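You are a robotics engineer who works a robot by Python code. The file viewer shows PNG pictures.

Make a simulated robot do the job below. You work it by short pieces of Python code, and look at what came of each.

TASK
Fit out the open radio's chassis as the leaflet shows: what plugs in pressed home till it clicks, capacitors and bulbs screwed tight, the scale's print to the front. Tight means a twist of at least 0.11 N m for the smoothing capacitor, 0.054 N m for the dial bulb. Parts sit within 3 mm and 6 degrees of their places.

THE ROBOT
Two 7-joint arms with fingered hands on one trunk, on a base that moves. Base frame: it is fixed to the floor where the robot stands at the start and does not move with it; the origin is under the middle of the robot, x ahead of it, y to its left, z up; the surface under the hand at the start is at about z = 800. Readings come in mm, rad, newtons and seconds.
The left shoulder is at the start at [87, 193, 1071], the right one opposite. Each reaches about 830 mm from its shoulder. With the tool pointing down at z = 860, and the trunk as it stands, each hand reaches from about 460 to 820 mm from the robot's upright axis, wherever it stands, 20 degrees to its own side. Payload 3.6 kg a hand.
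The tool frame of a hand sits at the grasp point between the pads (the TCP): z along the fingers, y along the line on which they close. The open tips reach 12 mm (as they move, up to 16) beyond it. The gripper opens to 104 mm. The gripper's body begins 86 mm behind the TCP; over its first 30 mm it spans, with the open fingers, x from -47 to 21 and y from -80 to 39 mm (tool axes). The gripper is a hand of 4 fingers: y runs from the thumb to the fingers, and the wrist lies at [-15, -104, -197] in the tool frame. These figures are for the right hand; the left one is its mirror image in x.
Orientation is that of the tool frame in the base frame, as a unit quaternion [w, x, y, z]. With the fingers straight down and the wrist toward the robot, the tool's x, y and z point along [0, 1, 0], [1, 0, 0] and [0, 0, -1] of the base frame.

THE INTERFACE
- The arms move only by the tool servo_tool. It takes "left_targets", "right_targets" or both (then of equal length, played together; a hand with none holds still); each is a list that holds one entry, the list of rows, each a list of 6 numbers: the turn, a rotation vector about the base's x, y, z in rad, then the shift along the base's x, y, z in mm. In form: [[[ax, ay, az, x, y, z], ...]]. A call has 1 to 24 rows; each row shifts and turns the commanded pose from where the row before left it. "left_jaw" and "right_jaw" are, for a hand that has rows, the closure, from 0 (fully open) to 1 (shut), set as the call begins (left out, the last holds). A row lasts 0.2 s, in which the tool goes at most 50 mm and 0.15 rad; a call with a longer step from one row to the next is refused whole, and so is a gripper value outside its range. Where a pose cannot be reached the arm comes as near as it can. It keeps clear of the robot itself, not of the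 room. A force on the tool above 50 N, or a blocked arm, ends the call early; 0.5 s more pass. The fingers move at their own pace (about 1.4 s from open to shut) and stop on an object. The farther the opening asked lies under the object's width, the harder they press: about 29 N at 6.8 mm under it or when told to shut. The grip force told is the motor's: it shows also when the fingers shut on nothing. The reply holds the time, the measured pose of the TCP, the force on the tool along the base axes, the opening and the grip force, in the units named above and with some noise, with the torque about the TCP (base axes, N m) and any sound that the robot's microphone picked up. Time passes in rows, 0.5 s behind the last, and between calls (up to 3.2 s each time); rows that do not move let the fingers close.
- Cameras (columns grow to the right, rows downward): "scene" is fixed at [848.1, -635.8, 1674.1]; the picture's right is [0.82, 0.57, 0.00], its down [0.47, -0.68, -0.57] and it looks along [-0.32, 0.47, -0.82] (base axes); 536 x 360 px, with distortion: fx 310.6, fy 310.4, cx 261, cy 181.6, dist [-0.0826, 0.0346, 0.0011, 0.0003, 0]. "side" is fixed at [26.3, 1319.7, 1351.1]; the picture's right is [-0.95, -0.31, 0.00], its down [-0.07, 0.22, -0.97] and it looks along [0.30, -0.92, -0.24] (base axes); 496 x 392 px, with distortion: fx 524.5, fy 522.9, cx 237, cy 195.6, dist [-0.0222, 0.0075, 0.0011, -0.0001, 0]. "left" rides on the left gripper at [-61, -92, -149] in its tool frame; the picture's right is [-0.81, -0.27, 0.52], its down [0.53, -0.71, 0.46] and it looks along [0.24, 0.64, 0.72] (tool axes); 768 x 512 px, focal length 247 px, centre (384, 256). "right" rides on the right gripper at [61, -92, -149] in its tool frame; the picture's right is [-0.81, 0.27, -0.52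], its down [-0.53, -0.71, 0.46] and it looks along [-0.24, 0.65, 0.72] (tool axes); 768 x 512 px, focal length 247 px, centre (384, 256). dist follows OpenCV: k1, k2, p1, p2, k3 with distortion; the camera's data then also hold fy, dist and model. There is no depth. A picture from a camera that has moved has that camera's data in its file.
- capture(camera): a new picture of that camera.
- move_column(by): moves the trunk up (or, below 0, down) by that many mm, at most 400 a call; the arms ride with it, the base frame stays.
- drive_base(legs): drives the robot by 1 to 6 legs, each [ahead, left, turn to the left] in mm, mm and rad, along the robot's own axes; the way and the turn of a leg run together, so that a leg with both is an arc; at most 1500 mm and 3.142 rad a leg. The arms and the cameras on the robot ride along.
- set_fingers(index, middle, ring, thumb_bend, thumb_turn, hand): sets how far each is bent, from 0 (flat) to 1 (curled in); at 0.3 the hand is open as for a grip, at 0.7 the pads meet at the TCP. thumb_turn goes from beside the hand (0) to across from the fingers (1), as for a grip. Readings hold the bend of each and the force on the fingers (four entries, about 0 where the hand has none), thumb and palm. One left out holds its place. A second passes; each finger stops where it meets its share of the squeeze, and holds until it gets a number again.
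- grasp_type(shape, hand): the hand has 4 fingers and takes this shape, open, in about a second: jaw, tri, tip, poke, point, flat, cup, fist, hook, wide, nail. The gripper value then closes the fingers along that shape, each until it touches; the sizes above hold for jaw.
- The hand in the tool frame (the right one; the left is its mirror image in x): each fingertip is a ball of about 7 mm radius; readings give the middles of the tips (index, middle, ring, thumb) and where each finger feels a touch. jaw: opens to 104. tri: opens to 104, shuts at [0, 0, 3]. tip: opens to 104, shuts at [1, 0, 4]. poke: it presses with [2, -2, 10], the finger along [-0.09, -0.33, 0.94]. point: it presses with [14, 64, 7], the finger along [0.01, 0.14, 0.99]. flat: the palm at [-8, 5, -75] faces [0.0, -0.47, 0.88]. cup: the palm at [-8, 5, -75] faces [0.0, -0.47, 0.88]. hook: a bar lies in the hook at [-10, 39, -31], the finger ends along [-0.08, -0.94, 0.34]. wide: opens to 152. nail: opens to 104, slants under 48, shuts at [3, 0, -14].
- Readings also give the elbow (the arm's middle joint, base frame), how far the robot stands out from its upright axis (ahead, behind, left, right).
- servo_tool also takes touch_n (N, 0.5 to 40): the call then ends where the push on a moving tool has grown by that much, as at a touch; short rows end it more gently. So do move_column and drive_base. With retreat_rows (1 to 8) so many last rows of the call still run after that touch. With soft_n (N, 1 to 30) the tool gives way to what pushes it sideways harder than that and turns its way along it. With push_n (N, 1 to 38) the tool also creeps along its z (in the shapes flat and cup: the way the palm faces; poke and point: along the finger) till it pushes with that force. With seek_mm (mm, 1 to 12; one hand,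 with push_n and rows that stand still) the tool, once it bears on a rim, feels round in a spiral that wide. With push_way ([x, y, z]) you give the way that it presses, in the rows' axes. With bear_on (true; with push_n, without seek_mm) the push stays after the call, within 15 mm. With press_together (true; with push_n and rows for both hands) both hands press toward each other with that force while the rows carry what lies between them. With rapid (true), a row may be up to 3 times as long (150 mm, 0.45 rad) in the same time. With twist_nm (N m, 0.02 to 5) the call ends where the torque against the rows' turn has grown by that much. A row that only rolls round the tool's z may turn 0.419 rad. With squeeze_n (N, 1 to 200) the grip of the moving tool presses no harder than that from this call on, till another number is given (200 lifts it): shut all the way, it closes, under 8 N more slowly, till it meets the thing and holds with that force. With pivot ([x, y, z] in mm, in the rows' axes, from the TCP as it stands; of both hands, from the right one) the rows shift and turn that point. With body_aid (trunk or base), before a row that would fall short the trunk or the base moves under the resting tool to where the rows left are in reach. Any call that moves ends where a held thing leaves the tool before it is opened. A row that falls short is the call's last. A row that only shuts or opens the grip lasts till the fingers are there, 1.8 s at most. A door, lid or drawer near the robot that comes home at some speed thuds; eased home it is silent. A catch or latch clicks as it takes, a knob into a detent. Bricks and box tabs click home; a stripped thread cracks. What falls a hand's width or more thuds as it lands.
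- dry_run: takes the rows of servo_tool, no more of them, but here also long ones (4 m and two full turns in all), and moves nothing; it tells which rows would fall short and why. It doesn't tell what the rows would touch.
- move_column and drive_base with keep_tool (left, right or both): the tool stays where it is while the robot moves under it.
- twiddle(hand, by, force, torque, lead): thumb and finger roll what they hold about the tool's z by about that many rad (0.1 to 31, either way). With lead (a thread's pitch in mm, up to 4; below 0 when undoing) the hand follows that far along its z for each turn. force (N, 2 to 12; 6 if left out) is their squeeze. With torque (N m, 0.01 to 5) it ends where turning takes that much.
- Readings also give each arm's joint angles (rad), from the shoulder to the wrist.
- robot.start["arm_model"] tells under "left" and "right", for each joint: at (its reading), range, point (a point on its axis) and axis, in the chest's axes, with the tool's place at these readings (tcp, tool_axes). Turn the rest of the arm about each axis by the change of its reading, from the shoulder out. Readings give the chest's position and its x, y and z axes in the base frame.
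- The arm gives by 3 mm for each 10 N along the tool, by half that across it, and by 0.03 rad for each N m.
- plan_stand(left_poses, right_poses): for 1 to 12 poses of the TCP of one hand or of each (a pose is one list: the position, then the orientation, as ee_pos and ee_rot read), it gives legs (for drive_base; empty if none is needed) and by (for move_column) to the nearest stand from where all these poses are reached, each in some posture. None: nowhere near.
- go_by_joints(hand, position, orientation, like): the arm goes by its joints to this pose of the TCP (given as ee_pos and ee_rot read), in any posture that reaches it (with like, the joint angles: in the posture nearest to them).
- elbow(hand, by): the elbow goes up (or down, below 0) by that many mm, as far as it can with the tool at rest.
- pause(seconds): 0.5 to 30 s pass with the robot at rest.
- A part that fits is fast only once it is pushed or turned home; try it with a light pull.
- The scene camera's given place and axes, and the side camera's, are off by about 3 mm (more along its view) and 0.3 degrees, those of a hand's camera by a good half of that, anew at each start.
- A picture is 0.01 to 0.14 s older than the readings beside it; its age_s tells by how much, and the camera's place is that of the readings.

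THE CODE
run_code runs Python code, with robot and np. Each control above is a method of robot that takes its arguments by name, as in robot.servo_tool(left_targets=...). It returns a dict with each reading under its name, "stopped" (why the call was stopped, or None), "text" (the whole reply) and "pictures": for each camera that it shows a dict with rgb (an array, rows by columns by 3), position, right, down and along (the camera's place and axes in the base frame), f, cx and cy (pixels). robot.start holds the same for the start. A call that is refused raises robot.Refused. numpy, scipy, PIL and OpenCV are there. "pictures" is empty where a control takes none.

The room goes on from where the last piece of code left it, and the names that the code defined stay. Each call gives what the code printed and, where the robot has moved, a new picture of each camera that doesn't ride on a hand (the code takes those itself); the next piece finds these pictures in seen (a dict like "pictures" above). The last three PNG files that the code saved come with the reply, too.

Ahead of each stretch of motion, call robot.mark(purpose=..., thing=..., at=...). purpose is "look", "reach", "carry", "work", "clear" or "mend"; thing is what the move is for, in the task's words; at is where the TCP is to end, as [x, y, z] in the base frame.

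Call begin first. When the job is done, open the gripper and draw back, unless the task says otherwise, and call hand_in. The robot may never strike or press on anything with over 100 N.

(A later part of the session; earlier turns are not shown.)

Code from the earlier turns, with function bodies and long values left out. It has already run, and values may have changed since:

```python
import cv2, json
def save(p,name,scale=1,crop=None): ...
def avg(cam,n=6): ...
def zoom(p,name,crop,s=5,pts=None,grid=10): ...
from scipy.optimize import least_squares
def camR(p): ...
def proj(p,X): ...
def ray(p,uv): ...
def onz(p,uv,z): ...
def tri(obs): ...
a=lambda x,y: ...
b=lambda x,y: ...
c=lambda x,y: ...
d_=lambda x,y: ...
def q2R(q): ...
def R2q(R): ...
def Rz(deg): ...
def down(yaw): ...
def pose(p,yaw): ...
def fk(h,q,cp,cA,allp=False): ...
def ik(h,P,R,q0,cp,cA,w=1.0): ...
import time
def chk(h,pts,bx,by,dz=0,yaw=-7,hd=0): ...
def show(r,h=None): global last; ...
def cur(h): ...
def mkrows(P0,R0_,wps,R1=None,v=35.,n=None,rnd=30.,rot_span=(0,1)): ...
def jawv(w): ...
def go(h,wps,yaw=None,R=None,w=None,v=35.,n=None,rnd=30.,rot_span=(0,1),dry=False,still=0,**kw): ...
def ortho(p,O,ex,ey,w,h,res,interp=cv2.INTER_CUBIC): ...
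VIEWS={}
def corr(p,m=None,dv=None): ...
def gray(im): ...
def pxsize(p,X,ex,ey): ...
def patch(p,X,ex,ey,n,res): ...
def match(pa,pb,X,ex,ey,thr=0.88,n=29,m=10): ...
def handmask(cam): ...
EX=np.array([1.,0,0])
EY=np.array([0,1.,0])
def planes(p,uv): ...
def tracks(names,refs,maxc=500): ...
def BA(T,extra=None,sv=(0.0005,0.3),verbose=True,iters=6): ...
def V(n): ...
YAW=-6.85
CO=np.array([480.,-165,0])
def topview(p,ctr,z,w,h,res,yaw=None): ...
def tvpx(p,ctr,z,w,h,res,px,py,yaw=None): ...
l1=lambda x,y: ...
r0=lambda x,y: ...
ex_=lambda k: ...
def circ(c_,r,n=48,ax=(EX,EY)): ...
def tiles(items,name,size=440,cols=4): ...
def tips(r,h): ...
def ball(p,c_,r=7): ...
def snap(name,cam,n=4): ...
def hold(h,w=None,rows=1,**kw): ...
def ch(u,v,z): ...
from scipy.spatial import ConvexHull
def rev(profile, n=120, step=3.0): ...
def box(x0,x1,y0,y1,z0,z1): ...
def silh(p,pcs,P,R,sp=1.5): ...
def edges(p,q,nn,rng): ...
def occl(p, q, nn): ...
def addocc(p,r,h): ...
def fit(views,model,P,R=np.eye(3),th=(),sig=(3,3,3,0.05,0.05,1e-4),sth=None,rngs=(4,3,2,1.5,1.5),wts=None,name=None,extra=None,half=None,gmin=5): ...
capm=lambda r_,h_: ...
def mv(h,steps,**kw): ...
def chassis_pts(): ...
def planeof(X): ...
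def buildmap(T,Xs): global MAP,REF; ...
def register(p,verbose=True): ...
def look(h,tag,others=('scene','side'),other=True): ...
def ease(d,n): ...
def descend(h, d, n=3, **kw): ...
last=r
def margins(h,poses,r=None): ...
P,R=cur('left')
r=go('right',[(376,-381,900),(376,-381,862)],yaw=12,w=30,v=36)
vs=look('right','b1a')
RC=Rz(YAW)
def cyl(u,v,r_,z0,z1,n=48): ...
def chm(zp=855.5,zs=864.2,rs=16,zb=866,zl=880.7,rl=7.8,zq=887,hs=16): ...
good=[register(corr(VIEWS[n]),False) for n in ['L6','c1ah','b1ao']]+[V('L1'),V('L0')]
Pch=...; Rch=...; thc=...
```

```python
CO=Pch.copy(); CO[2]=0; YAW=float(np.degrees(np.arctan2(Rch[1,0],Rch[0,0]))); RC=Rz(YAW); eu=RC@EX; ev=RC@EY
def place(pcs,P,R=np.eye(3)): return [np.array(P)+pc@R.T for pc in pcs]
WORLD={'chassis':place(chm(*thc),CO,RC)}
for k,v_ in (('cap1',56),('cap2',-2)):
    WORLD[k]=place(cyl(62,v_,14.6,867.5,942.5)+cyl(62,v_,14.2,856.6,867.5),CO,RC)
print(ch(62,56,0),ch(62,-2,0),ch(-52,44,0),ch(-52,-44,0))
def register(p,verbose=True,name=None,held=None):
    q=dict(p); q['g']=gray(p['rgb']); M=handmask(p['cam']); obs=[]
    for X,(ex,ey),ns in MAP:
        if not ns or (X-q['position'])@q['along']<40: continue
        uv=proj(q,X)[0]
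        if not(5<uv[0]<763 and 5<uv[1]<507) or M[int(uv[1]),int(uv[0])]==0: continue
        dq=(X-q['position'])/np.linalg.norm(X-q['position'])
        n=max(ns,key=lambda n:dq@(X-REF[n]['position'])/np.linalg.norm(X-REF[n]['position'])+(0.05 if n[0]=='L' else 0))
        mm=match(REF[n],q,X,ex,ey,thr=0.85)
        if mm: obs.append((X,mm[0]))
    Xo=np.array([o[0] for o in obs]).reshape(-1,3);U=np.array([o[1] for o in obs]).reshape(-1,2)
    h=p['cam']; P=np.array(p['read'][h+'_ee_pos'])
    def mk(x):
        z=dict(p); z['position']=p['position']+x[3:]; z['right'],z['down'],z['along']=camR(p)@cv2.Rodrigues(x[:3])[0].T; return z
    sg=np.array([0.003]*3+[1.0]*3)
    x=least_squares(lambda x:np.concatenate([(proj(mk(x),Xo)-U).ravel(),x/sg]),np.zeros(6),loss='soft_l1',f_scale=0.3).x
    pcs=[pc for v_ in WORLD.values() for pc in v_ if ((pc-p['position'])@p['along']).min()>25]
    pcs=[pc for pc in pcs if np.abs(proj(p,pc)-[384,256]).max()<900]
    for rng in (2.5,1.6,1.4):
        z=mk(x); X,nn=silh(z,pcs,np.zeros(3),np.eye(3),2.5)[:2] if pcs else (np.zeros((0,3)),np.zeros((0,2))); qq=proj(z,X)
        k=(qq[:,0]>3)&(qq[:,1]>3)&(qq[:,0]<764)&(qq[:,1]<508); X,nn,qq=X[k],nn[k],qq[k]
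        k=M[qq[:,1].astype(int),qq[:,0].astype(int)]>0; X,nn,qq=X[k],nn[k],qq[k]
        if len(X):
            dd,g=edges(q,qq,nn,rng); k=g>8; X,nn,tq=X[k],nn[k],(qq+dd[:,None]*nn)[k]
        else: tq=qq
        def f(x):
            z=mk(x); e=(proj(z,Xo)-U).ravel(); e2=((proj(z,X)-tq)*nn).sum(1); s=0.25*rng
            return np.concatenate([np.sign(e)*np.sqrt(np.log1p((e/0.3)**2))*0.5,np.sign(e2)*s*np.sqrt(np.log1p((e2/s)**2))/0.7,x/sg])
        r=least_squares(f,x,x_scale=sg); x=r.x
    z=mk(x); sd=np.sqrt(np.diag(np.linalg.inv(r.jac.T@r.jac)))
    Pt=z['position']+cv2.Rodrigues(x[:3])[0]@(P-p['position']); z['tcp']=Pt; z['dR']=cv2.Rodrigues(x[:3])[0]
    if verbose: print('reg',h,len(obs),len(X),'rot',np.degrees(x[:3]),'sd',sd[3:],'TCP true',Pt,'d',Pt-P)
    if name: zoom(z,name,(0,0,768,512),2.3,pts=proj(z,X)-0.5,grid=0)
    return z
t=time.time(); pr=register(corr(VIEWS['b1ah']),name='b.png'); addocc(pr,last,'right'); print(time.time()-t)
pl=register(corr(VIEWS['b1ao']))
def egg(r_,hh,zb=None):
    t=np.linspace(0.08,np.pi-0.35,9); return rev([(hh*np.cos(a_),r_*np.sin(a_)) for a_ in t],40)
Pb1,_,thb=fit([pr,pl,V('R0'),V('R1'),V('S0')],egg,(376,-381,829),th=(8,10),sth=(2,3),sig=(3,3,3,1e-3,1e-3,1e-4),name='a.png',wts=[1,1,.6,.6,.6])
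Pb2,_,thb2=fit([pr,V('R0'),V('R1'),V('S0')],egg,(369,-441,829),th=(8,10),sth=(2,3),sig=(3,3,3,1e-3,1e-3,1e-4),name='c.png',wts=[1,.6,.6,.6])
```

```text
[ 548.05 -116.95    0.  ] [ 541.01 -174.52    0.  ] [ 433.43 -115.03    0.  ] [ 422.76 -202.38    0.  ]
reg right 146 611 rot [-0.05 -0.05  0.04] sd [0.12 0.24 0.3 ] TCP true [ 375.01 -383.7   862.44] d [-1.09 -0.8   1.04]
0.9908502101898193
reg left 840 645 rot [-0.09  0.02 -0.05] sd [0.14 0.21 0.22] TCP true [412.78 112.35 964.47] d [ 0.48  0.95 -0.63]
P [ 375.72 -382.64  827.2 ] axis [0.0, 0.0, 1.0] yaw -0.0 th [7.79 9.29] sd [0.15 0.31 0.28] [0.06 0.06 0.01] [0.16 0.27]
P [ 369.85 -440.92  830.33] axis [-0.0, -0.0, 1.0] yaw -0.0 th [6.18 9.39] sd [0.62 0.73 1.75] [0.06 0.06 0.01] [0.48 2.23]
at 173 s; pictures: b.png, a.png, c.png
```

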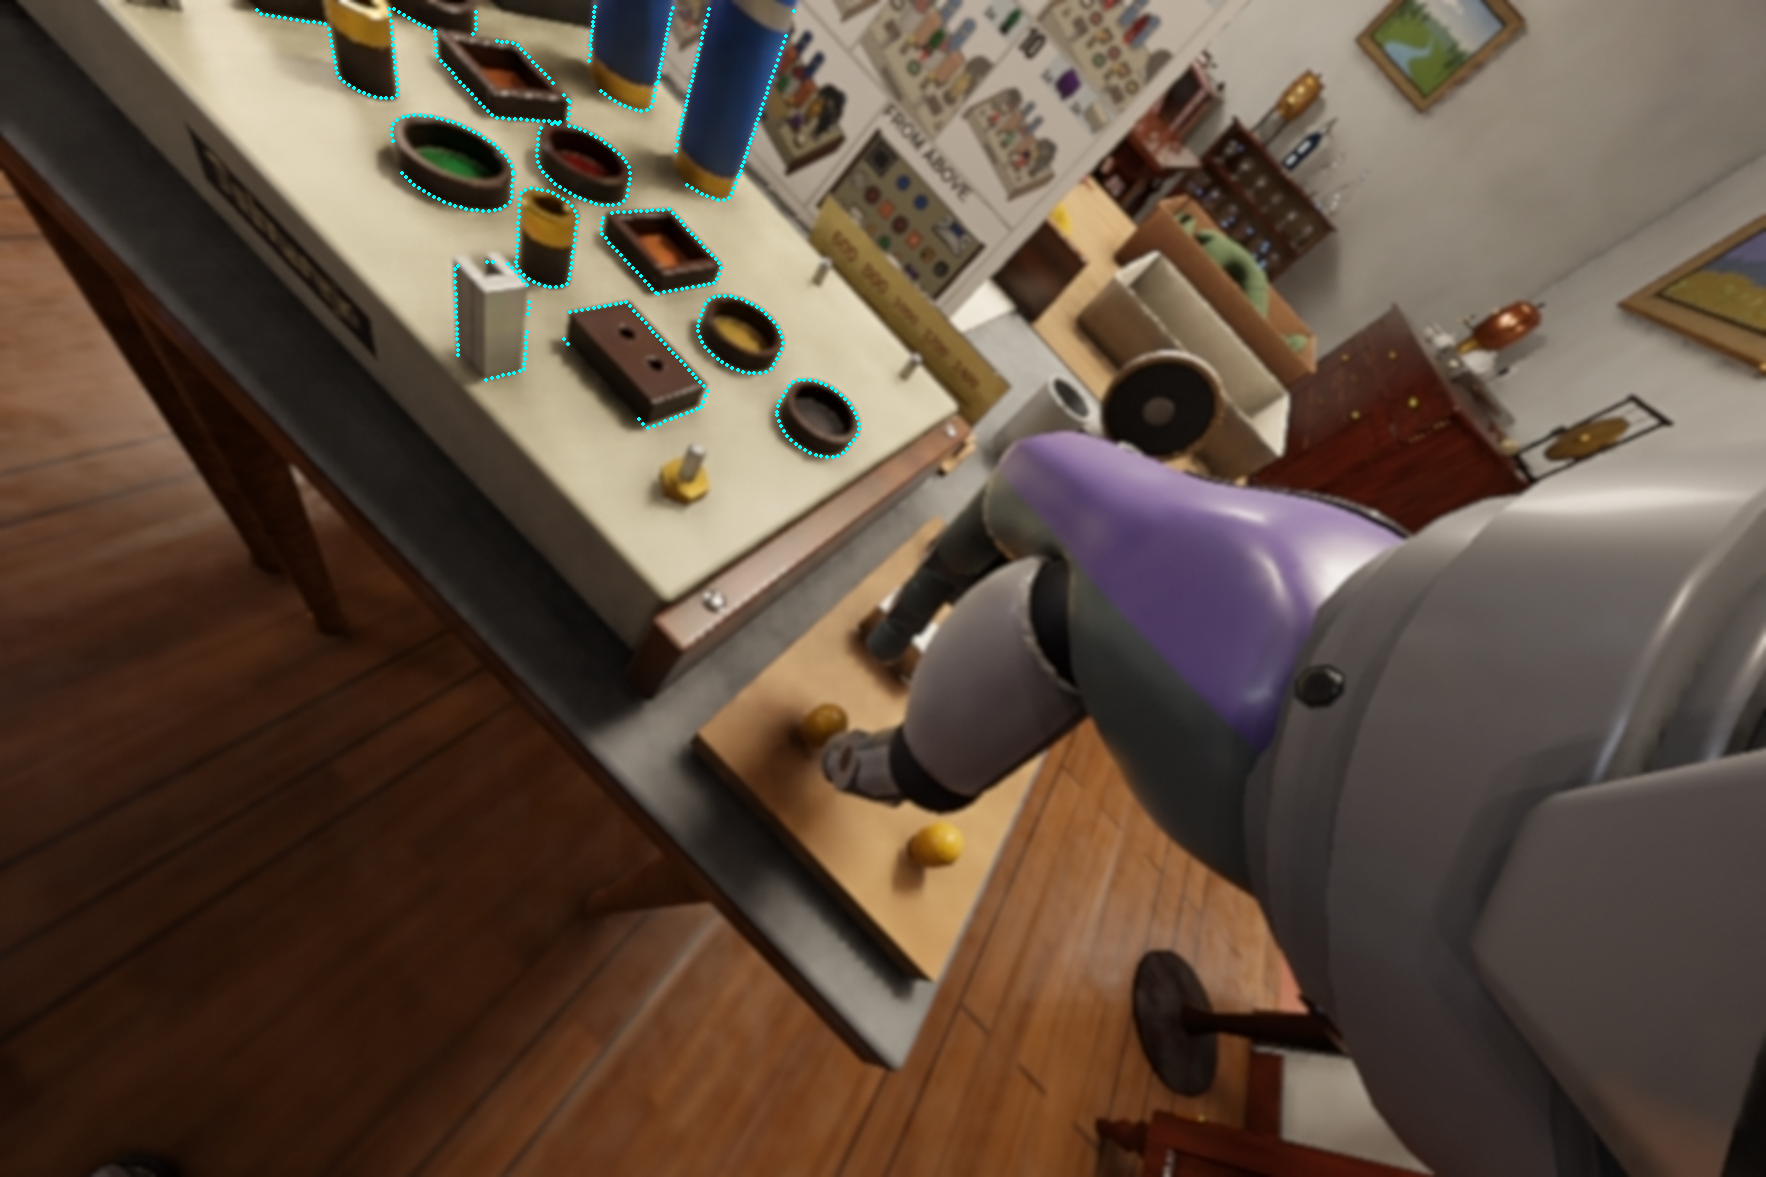

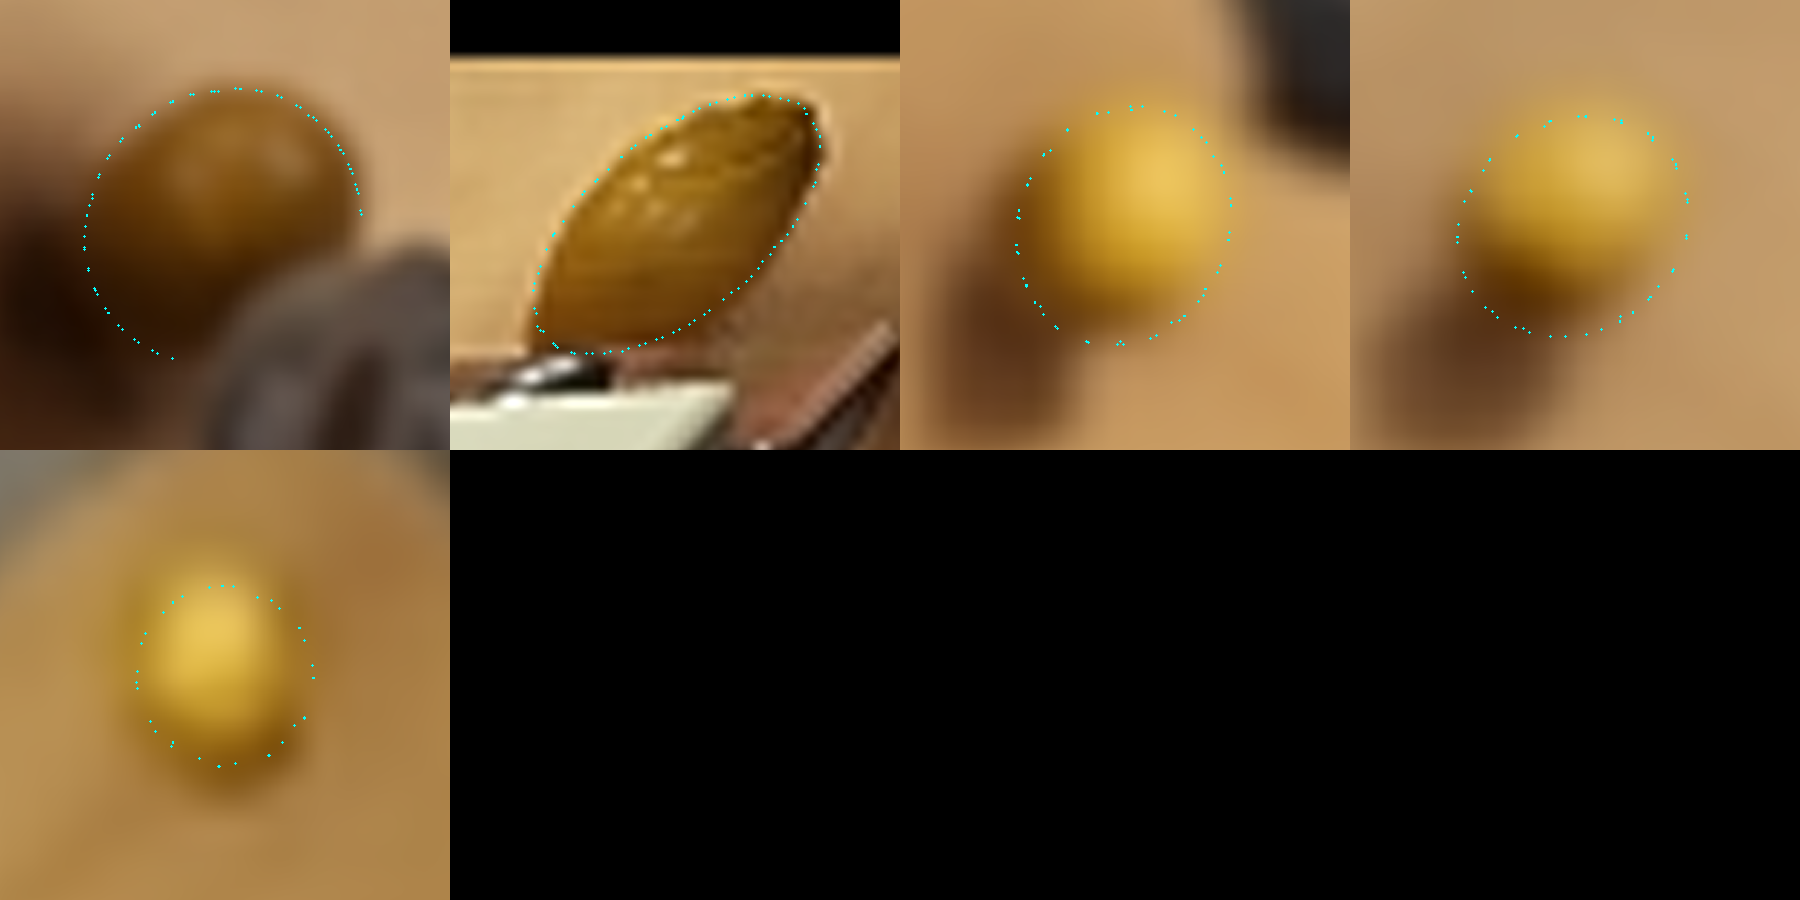

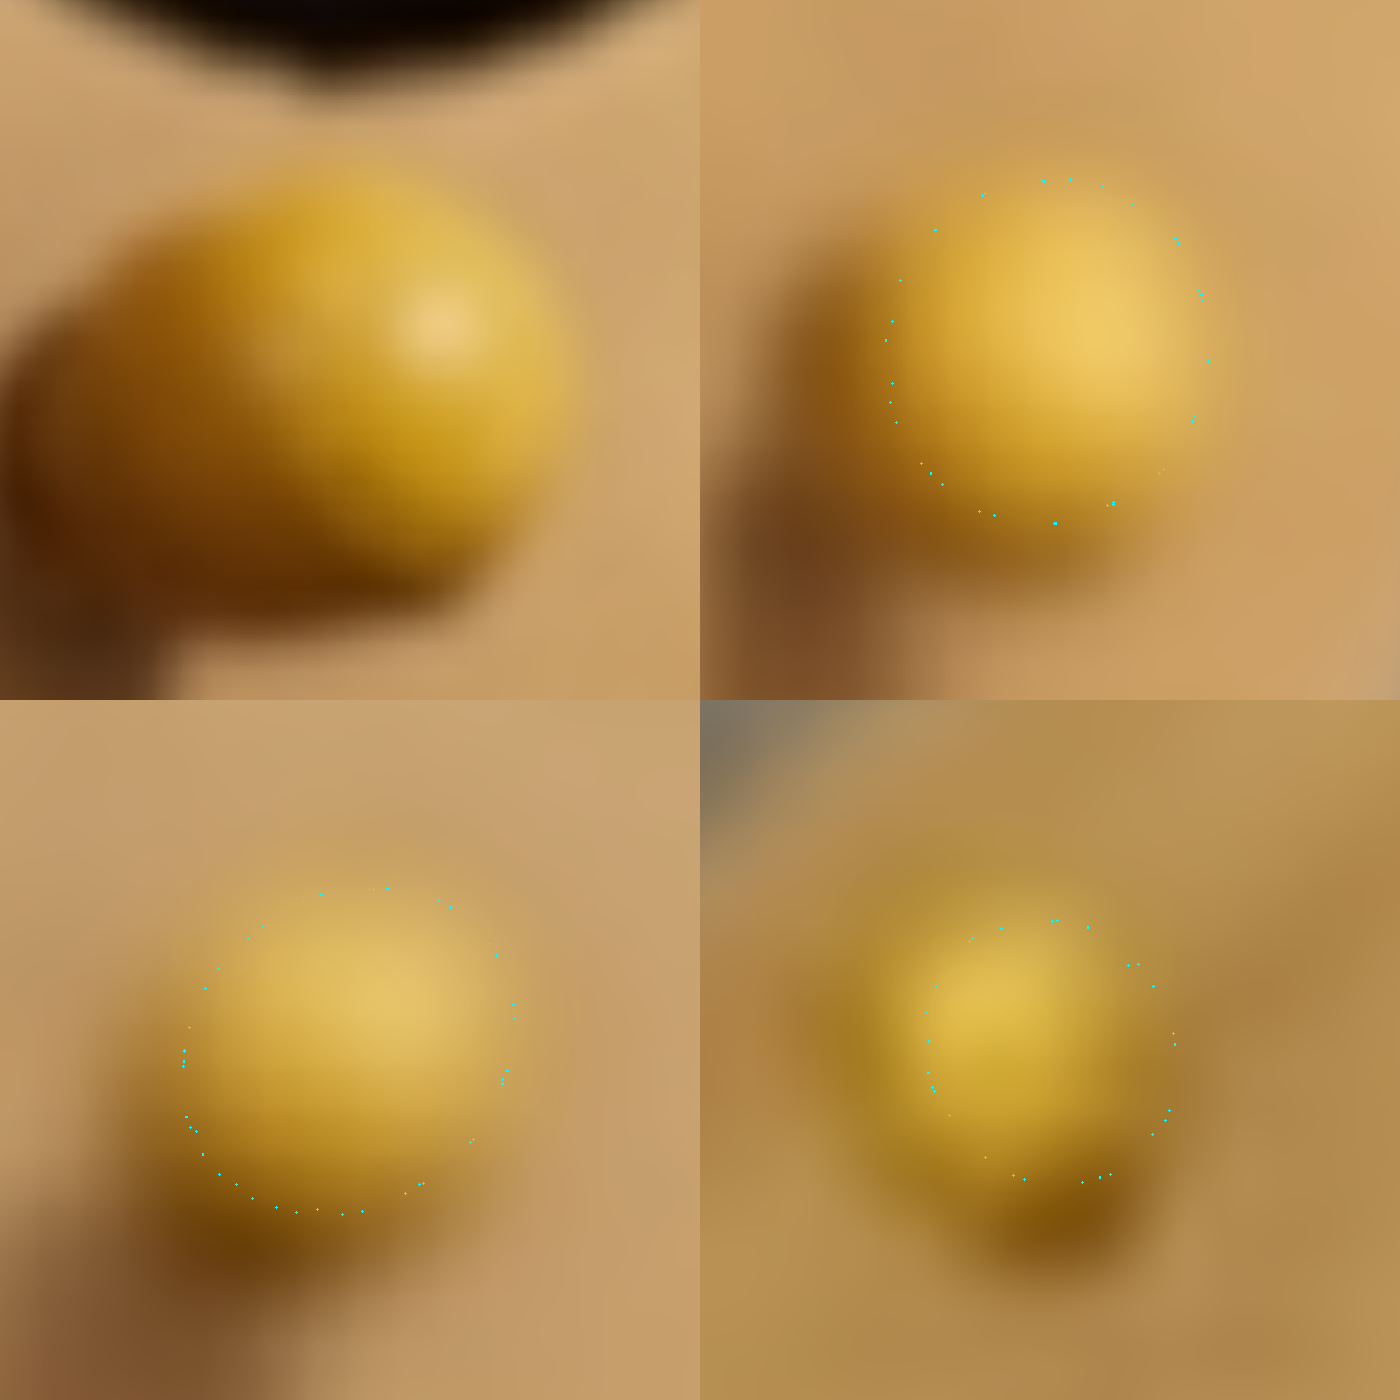

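```python
r2=dict(last); r2['right_ee_pos']=pr['tcp']; tp=tips(r2,'right')
tiles([(pr,tp[0],22,ball(pr,tp[0],6.8)),(pr,tp[3],22,ball(pr,tp[3]))],'c.png',600,2)
P,R=cur('right'); T=np.array(last['right_fingertips']); mid=R@((T[0]+T[3])/2); print(mid)
tgt=np.array([375.7,-382.6,827.6])-mid
r=descend('right',tgt-pr['tcp'],n=4)
vs=look('right','b1b',others=())
r2=dict(last); r2['right_ee_pos']=vs[0]['tcp']; tp=tips(r2,'right'); print(tp[0],tp[3],(tp[0]+tp[3])/2)
pts=np.vstack([ball(vs[0],tp[0],6.8),ball(vs[0],Pb1,7.8)]); pts2=np.vstack([ball(vs[1],tp[0],6.8),ball(vs[1],tp[3],6.8),ball(vs[1],Pb1,7.8)])
tiles([(vs[0],Pb1,40,pts),(vs[1],Pb1,45,pts2)],'a.png',800,2)
```

```text
[-0.52  0.33 -4.  ]
right pos [377.7, -381.1, 831.3] yaw 11.8 z [0.001, 0.007, -1.0] F [0.2, -1.2, 0.0] M [0.01, 0.03, -0.01] w 26.9 g 0.0 ff [0.0, 0.1, 0.0, 0.0, 0.0, 0.0]
t 174.1 stopped: None | right joints allow a turn about the tool's z of: [5.585, -0.349]
reg right 76 494 rot [0.04 0.   0.11] sd [0.12 0.24 0.25] TCP true [ 378.01 -381.91  831.18] d [ 0.31 -0.81 -0.12]
[ 399.37 -377.02  827.13] [ 355.61 -386.14  827.24] [ 377.49 -381.58  827.19]
at 174 s; pictures: scene, side, c.png, a.png
```

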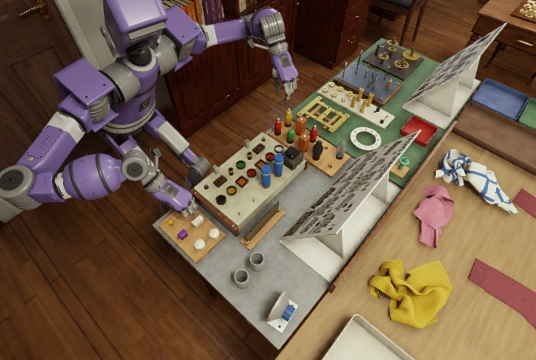

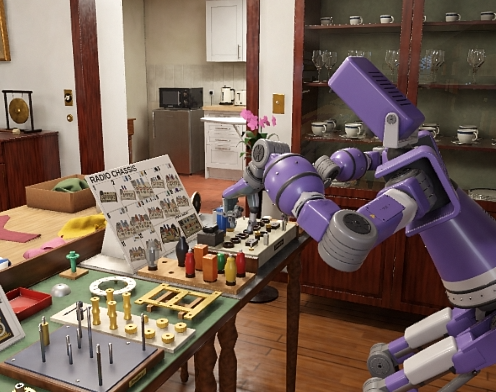

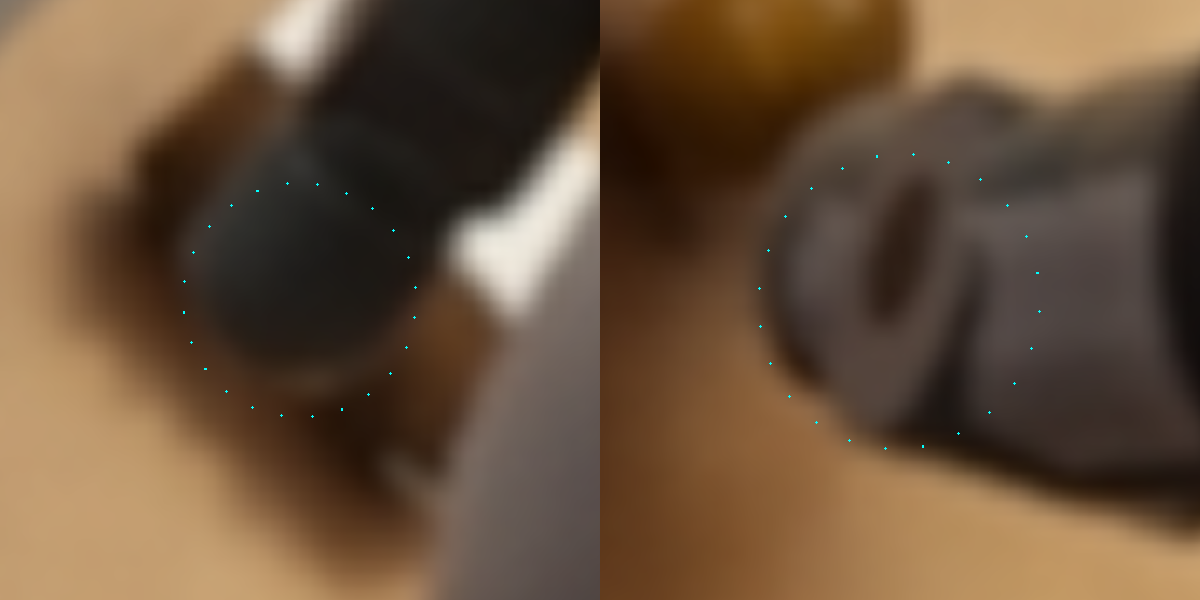

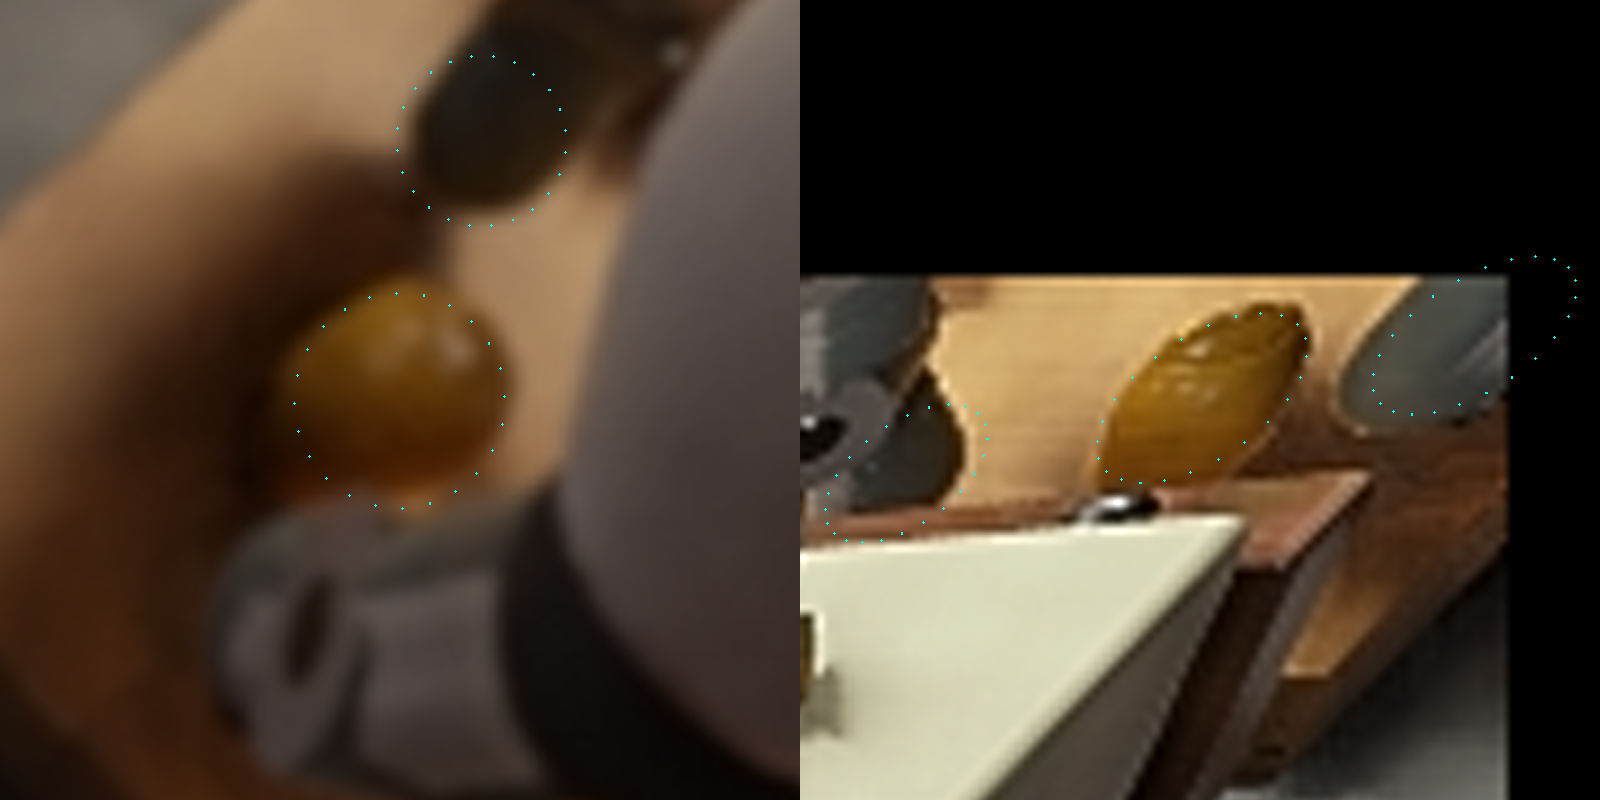

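```python
r=mv('right',[(-1.7,-0.9,0.2)]+[(0,0,0)]*6,w=0,squeeze_n=5); print(r['right_fingertips'])
vs=look('right','b1c',others=())
r2=dict(last); r2['right_ee_pos']=vs[0]['tcp']; tp=tips(r2,'right'); print(tp[0],tp[3],(tp[0]+tp[3])/2)
pts=np.vstack([ball(vs[0],tp[0],6.8),ball(vs[0],Pb1,7.8)]); pts2=np.vstack([ball(vs[1],tp[0],6.8),ball(vs[1],tp[3],6.8),ball(vs[1],Pb1,7.8)])
tiles([(vs[0],Pb1,40,pts),(vs[1],Pb1,45,pts2)],'a.png',800,2)
```

```text
right pos [374.8, -381.2, 831.1] yaw 11.8 z [0.001, 0.007, -1.0] F [-0.9, -0.2, 0.0] M [0.0, 0.01, 0.0] w 8.6 g 5.4 ff [5.9, 0.0, 0.0, 0.0, 5.9, 0.0]
t 175.8 stopped: None | right joints allow a turn about the tool's z of: [5.585, -0.349]
[[0.9, 11.2, 4.2], [-8.9, -3.3, -53.8], [-25.2, -7.5, -62.0], [-0.2, -13.6, 2.7]]
reg right 77 489 rot [ 0.02 -0.04  0.16] sd [0.13 0.25 0.25] TCP true [ 374.98 -382.39  830.61] d [ 0.18 -1.19 -0.49]
[ 385.77 -379.19  826.44] [ 361.71 -385.34  827.88] [ 373.74 -382.26  827.16]
at 176 s; pictures: scene, side, a.png
```

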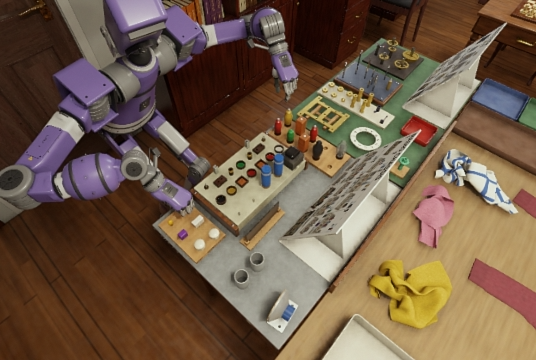

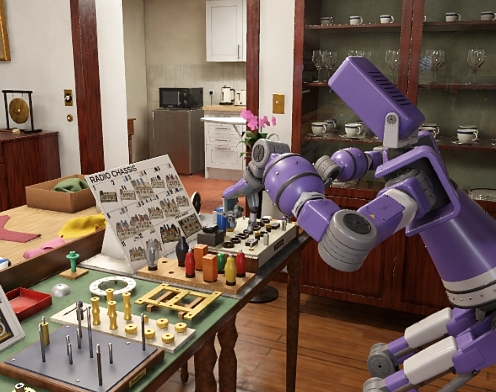

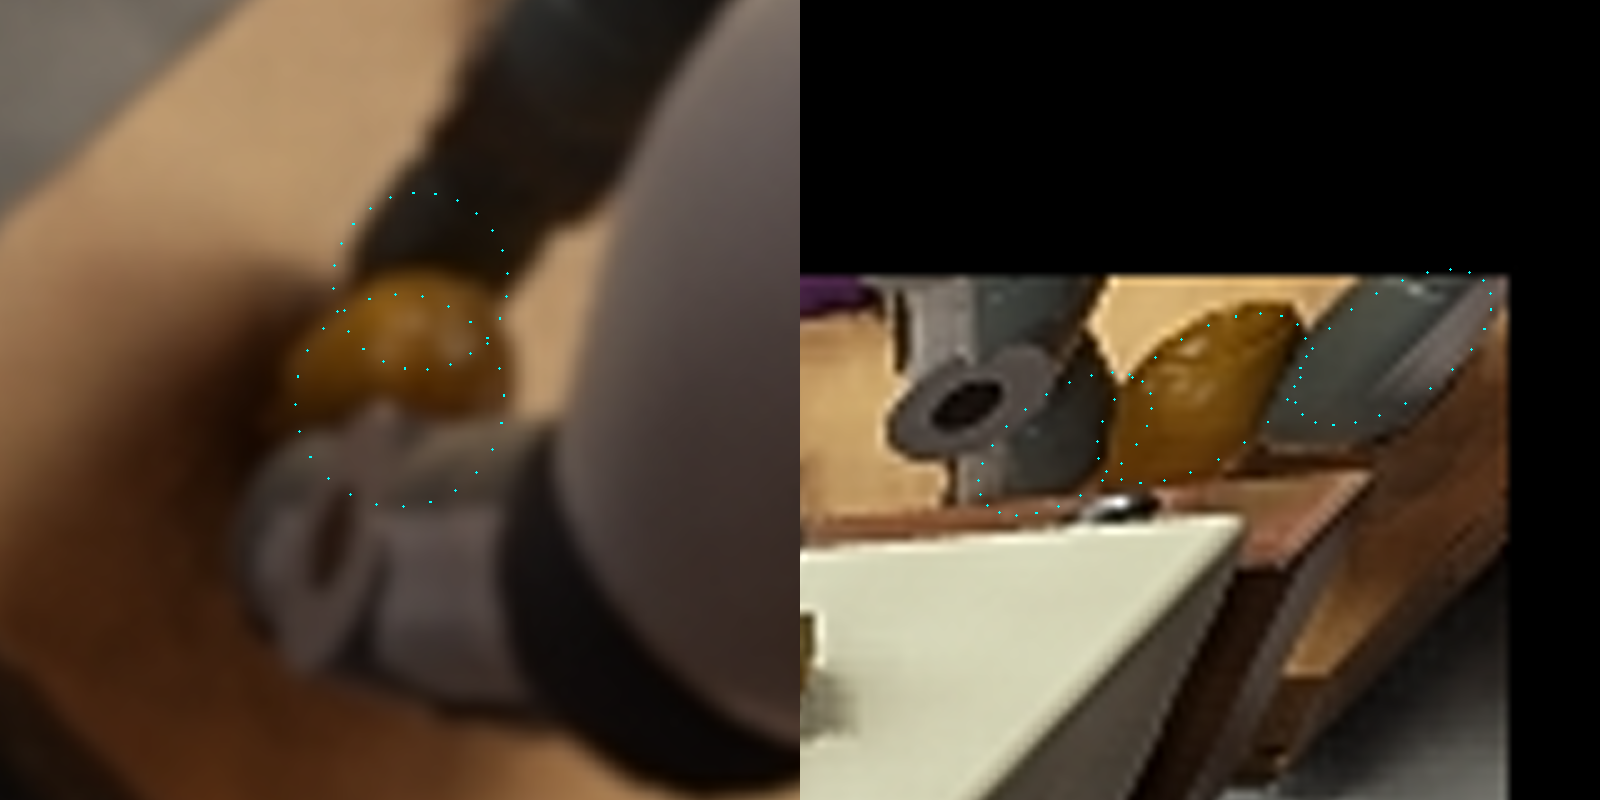

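```python
robot.mark(purpose='carry',thing='dial bulb',at=[433.4,-115,903])
P,R=cur('right')
r=go('right',[(P[0],P[1],935),(430,-130,940),(433.0,-114.2,916)],yaw=8,v=36,rnd=45); print(r['right_fingertips'])
vs=look('right','b1d')
P=vs[0]['tcp']; c_=P+[0.5,0,-4]
bulbm=lambda r_=8.1,hh=9.8,rb=4.7,zb=-22: egg(r_,hh)+rev([(-8,rb),(zb,rb)],40)
pts=np.vstack([circ(c_,8),circ(c_-[0,0,22],4.7),circ(ch(-52,44,880),8),circ(ch(-52,44,880),4.8)])
tiles([(vs[0],c_-[0,0,10],45,pts),(vs[1],c_-[0,0,15],35,pts),(vs[2],c_-[0,0,15],20,pts),(vs[3],c_-[0,0,15],20,pts)],'a.png',800,2)
```

```text
right pos [435.8, -113.3, 916.0] yaw 8.4 z [0.005, -0.004, -1.0] F [-0.3, 0.0, 0.0] M [-0.01, 0.01, -0.01] w 8.6 g 5.4 ff [5.8, 0.0, 0.0, 0.0, 5.8, 0.0]
t 179.1 stopped: None | right joints allow a turn about the tool's z of: [4.887, -0.873]
[[0.9, 11.2, 4.2], [-6.9, -1.9, -56.9], [-24.8, -5.3, -64.4], [-0.2, -13.6, 2.7]]
reg right 637 317 rot [-0.05  0.03 -0.17] sd [0.1  0.18 0.2 ] TCP true [ 434.87 -112.51  916.68] d [-0.93  0.79  0.68]
at 179 s; pictures: scene, side, a.png
```

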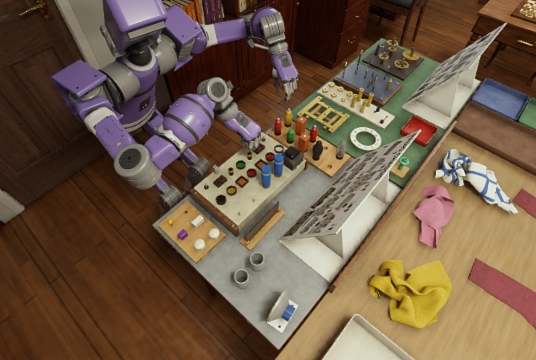

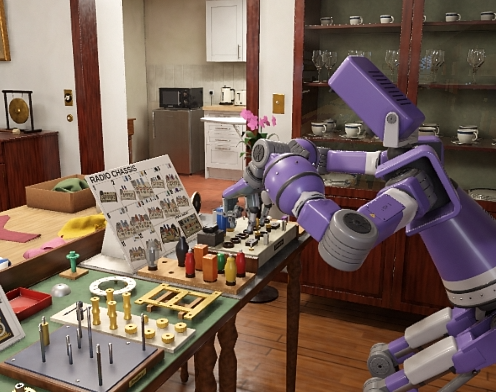

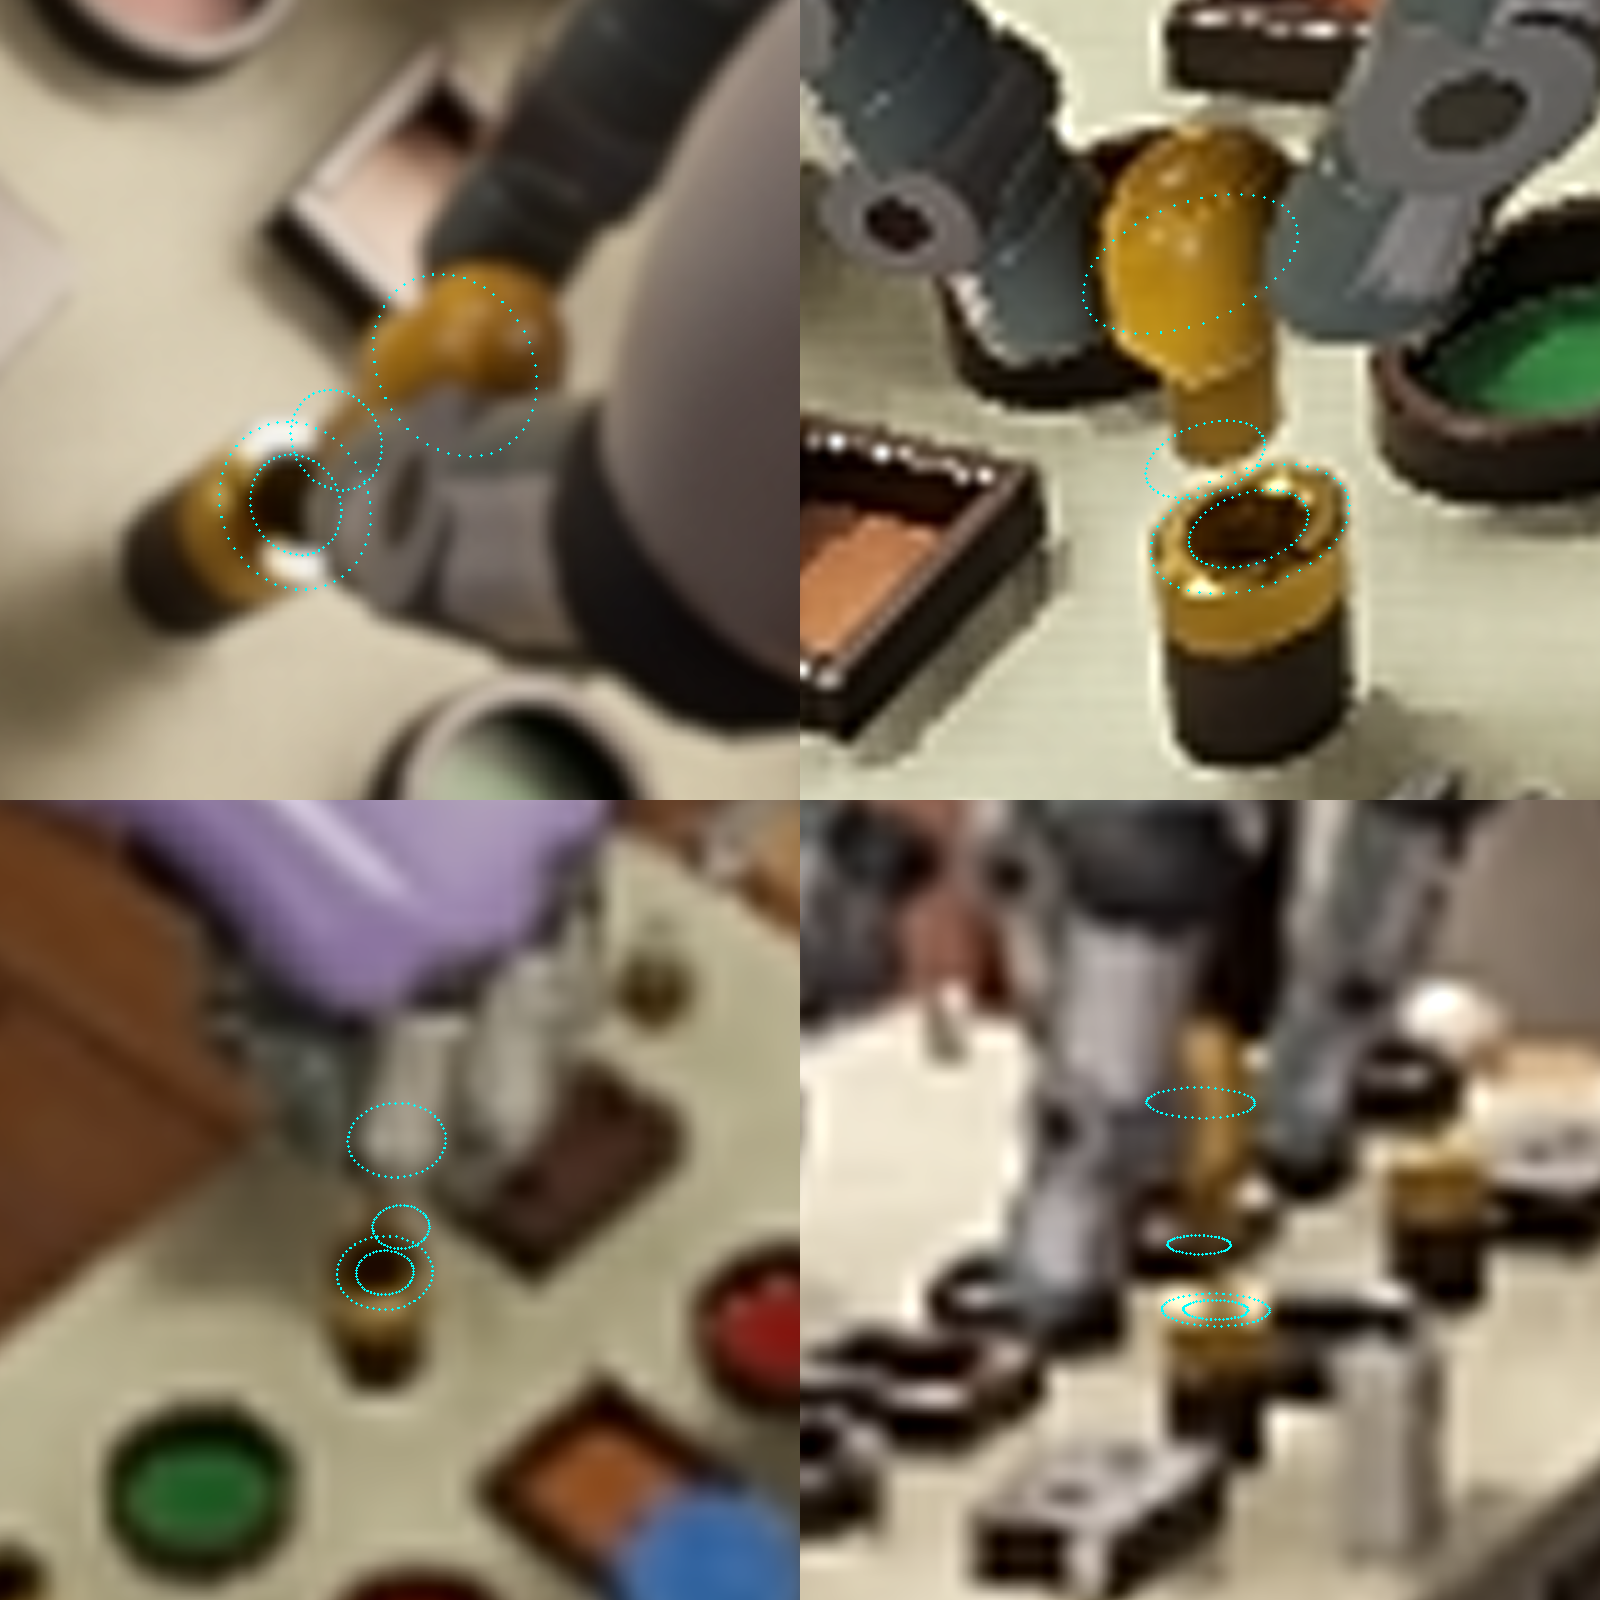

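```python
def addocc(p,r,h,index=False,P=None):
    P=np.array(r[h+'_ee_pos']) if P is None else P; R=q2R(r[h+'_ee_rot']); T=np.array(r[h+'_fingertips']); th=T[3]; ix=T[0]
    j1=th+[0,-5,-13]; j2=th*0.45+np.array([0,-52,-85])*0.55+[0,-4,0]
    pcs=[[(th,8.3),(j1,10.5)],[(j1,9),(j2,10)],[(j2+[0,0,-6],13),(np.array([0,-45,-75]),19)]]
    if index: pcs+=[[(ix,7.3),(ix+[0,7,-11],9)],[(ix+[0,7,-11],9),(ix*0.5+np.array([0,50,-60])*0.5,10)]]
    p['occ']=[]
    for pc in pcs:
        uv=np.vstack([proj(p,ball(p,P+R@c_,r_)) for c_,r_ in pc]); p['occ'].append(uv[ConvexHull(uv).vertices])
    return p
def look(h,tag,others=('scene','side'),other=True):
    o='right' if h=='left' else 'left'
    ph=register(snap(tag+'h',h)); addocc(ph,last,h,P=ph['tcp'])
    vs=[ph]
    if other: vs.append(addocc(register(snap(tag+'o',o),False),last,h,True,ph['tcp']))
    return vs+[snap(tag+c_,c_,3) for c_ in others]
addocc(vs[0],last,'right',P=vs[0]['tcp']); addocc(vs[1],last,'right',True,vs[0]['tcp']+[1,0,0])
def bulbm(r_=8,zt=10,rb=4,zb=-20,rn=6,zn=-9): 
    return rev([(zt,0.25*r_),(zt*0.8,0.62*r_),(zt*0.5,0.88*r_),(zt*0.1,r_),(zn*0.4,(r_*0.65+rn*0.35)*1.02),(zn,rn)],40)+rev([(zn,rb),(zb,rb)],40)
Pc,Rc,thb=fit(vs[:2],bulbm,c_+[0,-1,0],th=(8,10,4,-20,6,-9),sth=(1,2,1,2,1,2),sig=(2,2,1,0.06,0.06,1e-4),name='a.png',half=35,rngs=(3,2.5,2,1.5,1.5))
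print('foot',Pc+Rc@[0,0,thb[3]],'holder',ch(-52,44,880))
```

```text
P [ 434.96 -112.81  913.12] axis [0.049, 0.059, 0.997] yaw -0.1 th [  7.86  11.66   4.09 -20.05   5.75  -8.3 ] sd [0.32 0.24 0.67] [1.3  1.47 0.01] [0.27 0.89 0.25 0.87 0.66 1.61]
foot [ 433.97 -113.99  893.14] holder [ 433.43 -115.03  880.  ]
at 179 s; pictures: a.png
```

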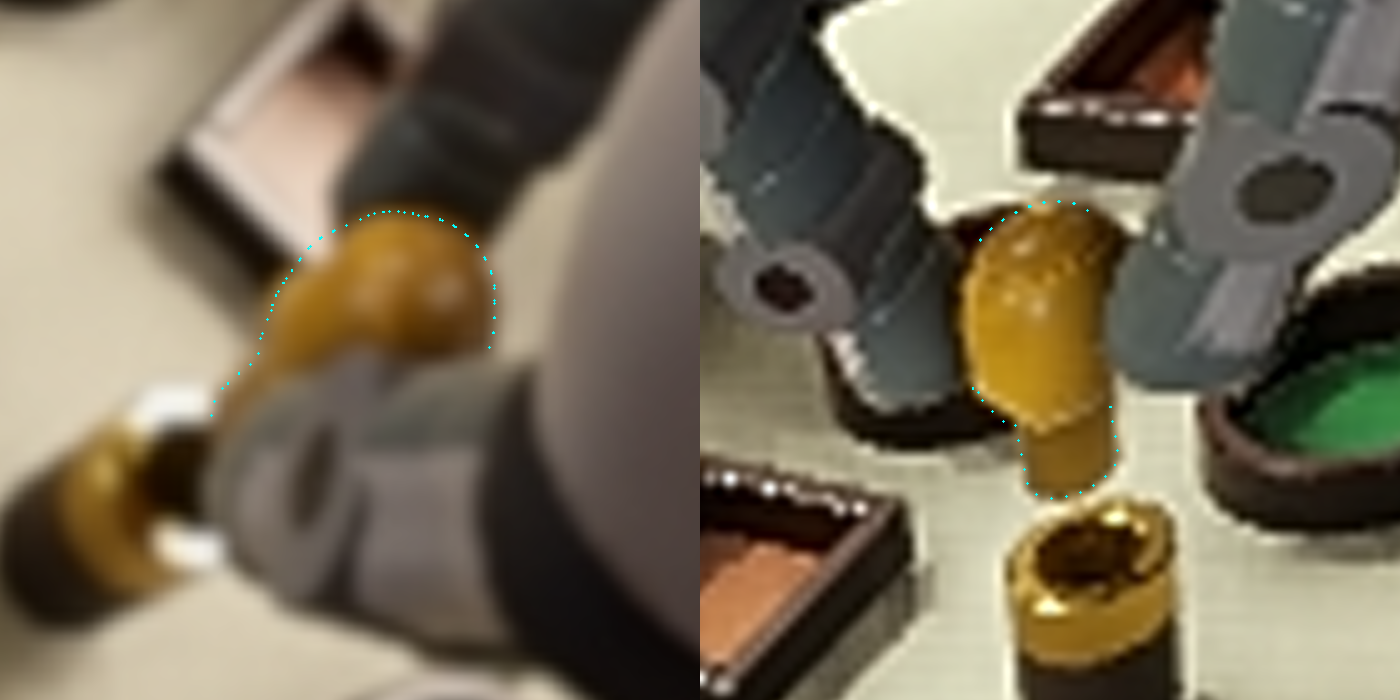

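```python
r=mv('right',[(-0.5,-0.8,-3),(-0.15,-0.3,-4),(0,0,-3)]+[(0,0,-1.2)]*9,touch_n=2); print(r['right_fingertips'])
vs=look('right','b1e',others=())
Pc,Rc,_=fit(vs[:2],bulbm(*thb),vs[0]['tcp']+[0,-0.3,-3.5],sig=(2,2,2,0.08,0.08,1e-4),name='a.png',half=35,rngs=(3,2.5,2,1.5,1.5))
print('foot',Pc+Rc@[0,0,thb[3]],'holder',ch(-52,44,880))
```

```text
right pos [434.6, -114.7, 901.4] yaw 8.4 z [0.006, -0.002, -1.0] F [0.0, 1.3, -0.5] M [-0.02, -0.03, 0.03] w 7.8 g 5.0 ff [5.9, 0.0, 0.1, 0.0, 5.5, 0.0]
t 181.1 stopped: stopped in row 8 (right hand): the force on the tool changed by as much as was asked; the commanded pose now lies on the row's line, as far along as the tool got | right joints allow a turn about the tool's z of: [5.236, -0.873] / stopped in row 8 (right hand): the force on the tool changed by as much as was asked; the commanded pose now lies on the row's line, as far along as the tool got
[[1.9, 10.1, 3.6], [-6.9, -1.9, -56.9], [-24.8, -5.3, -64.4], [-0.2, -13.6, 2.7]]
reg right 630 302 rot [-0.03 -0.04 -0.18] sd [0.09 0.16 0.19] TCP true [ 435.18 -115.07  901.81] d [ 0.58 -0.37  0.41]
P [ 432.82 -113.78  899.12] axis [0.045, 0.001, 0.999] yaw -0.0 th [] sd [0.39 0.3  0.49] [1.19 1.43 0.01] []
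foot [ 431.92 -113.79  879.09] holder [ 433.43 -115.03  880.  ]
at 181 s; pictures: scene, side, a.png
```

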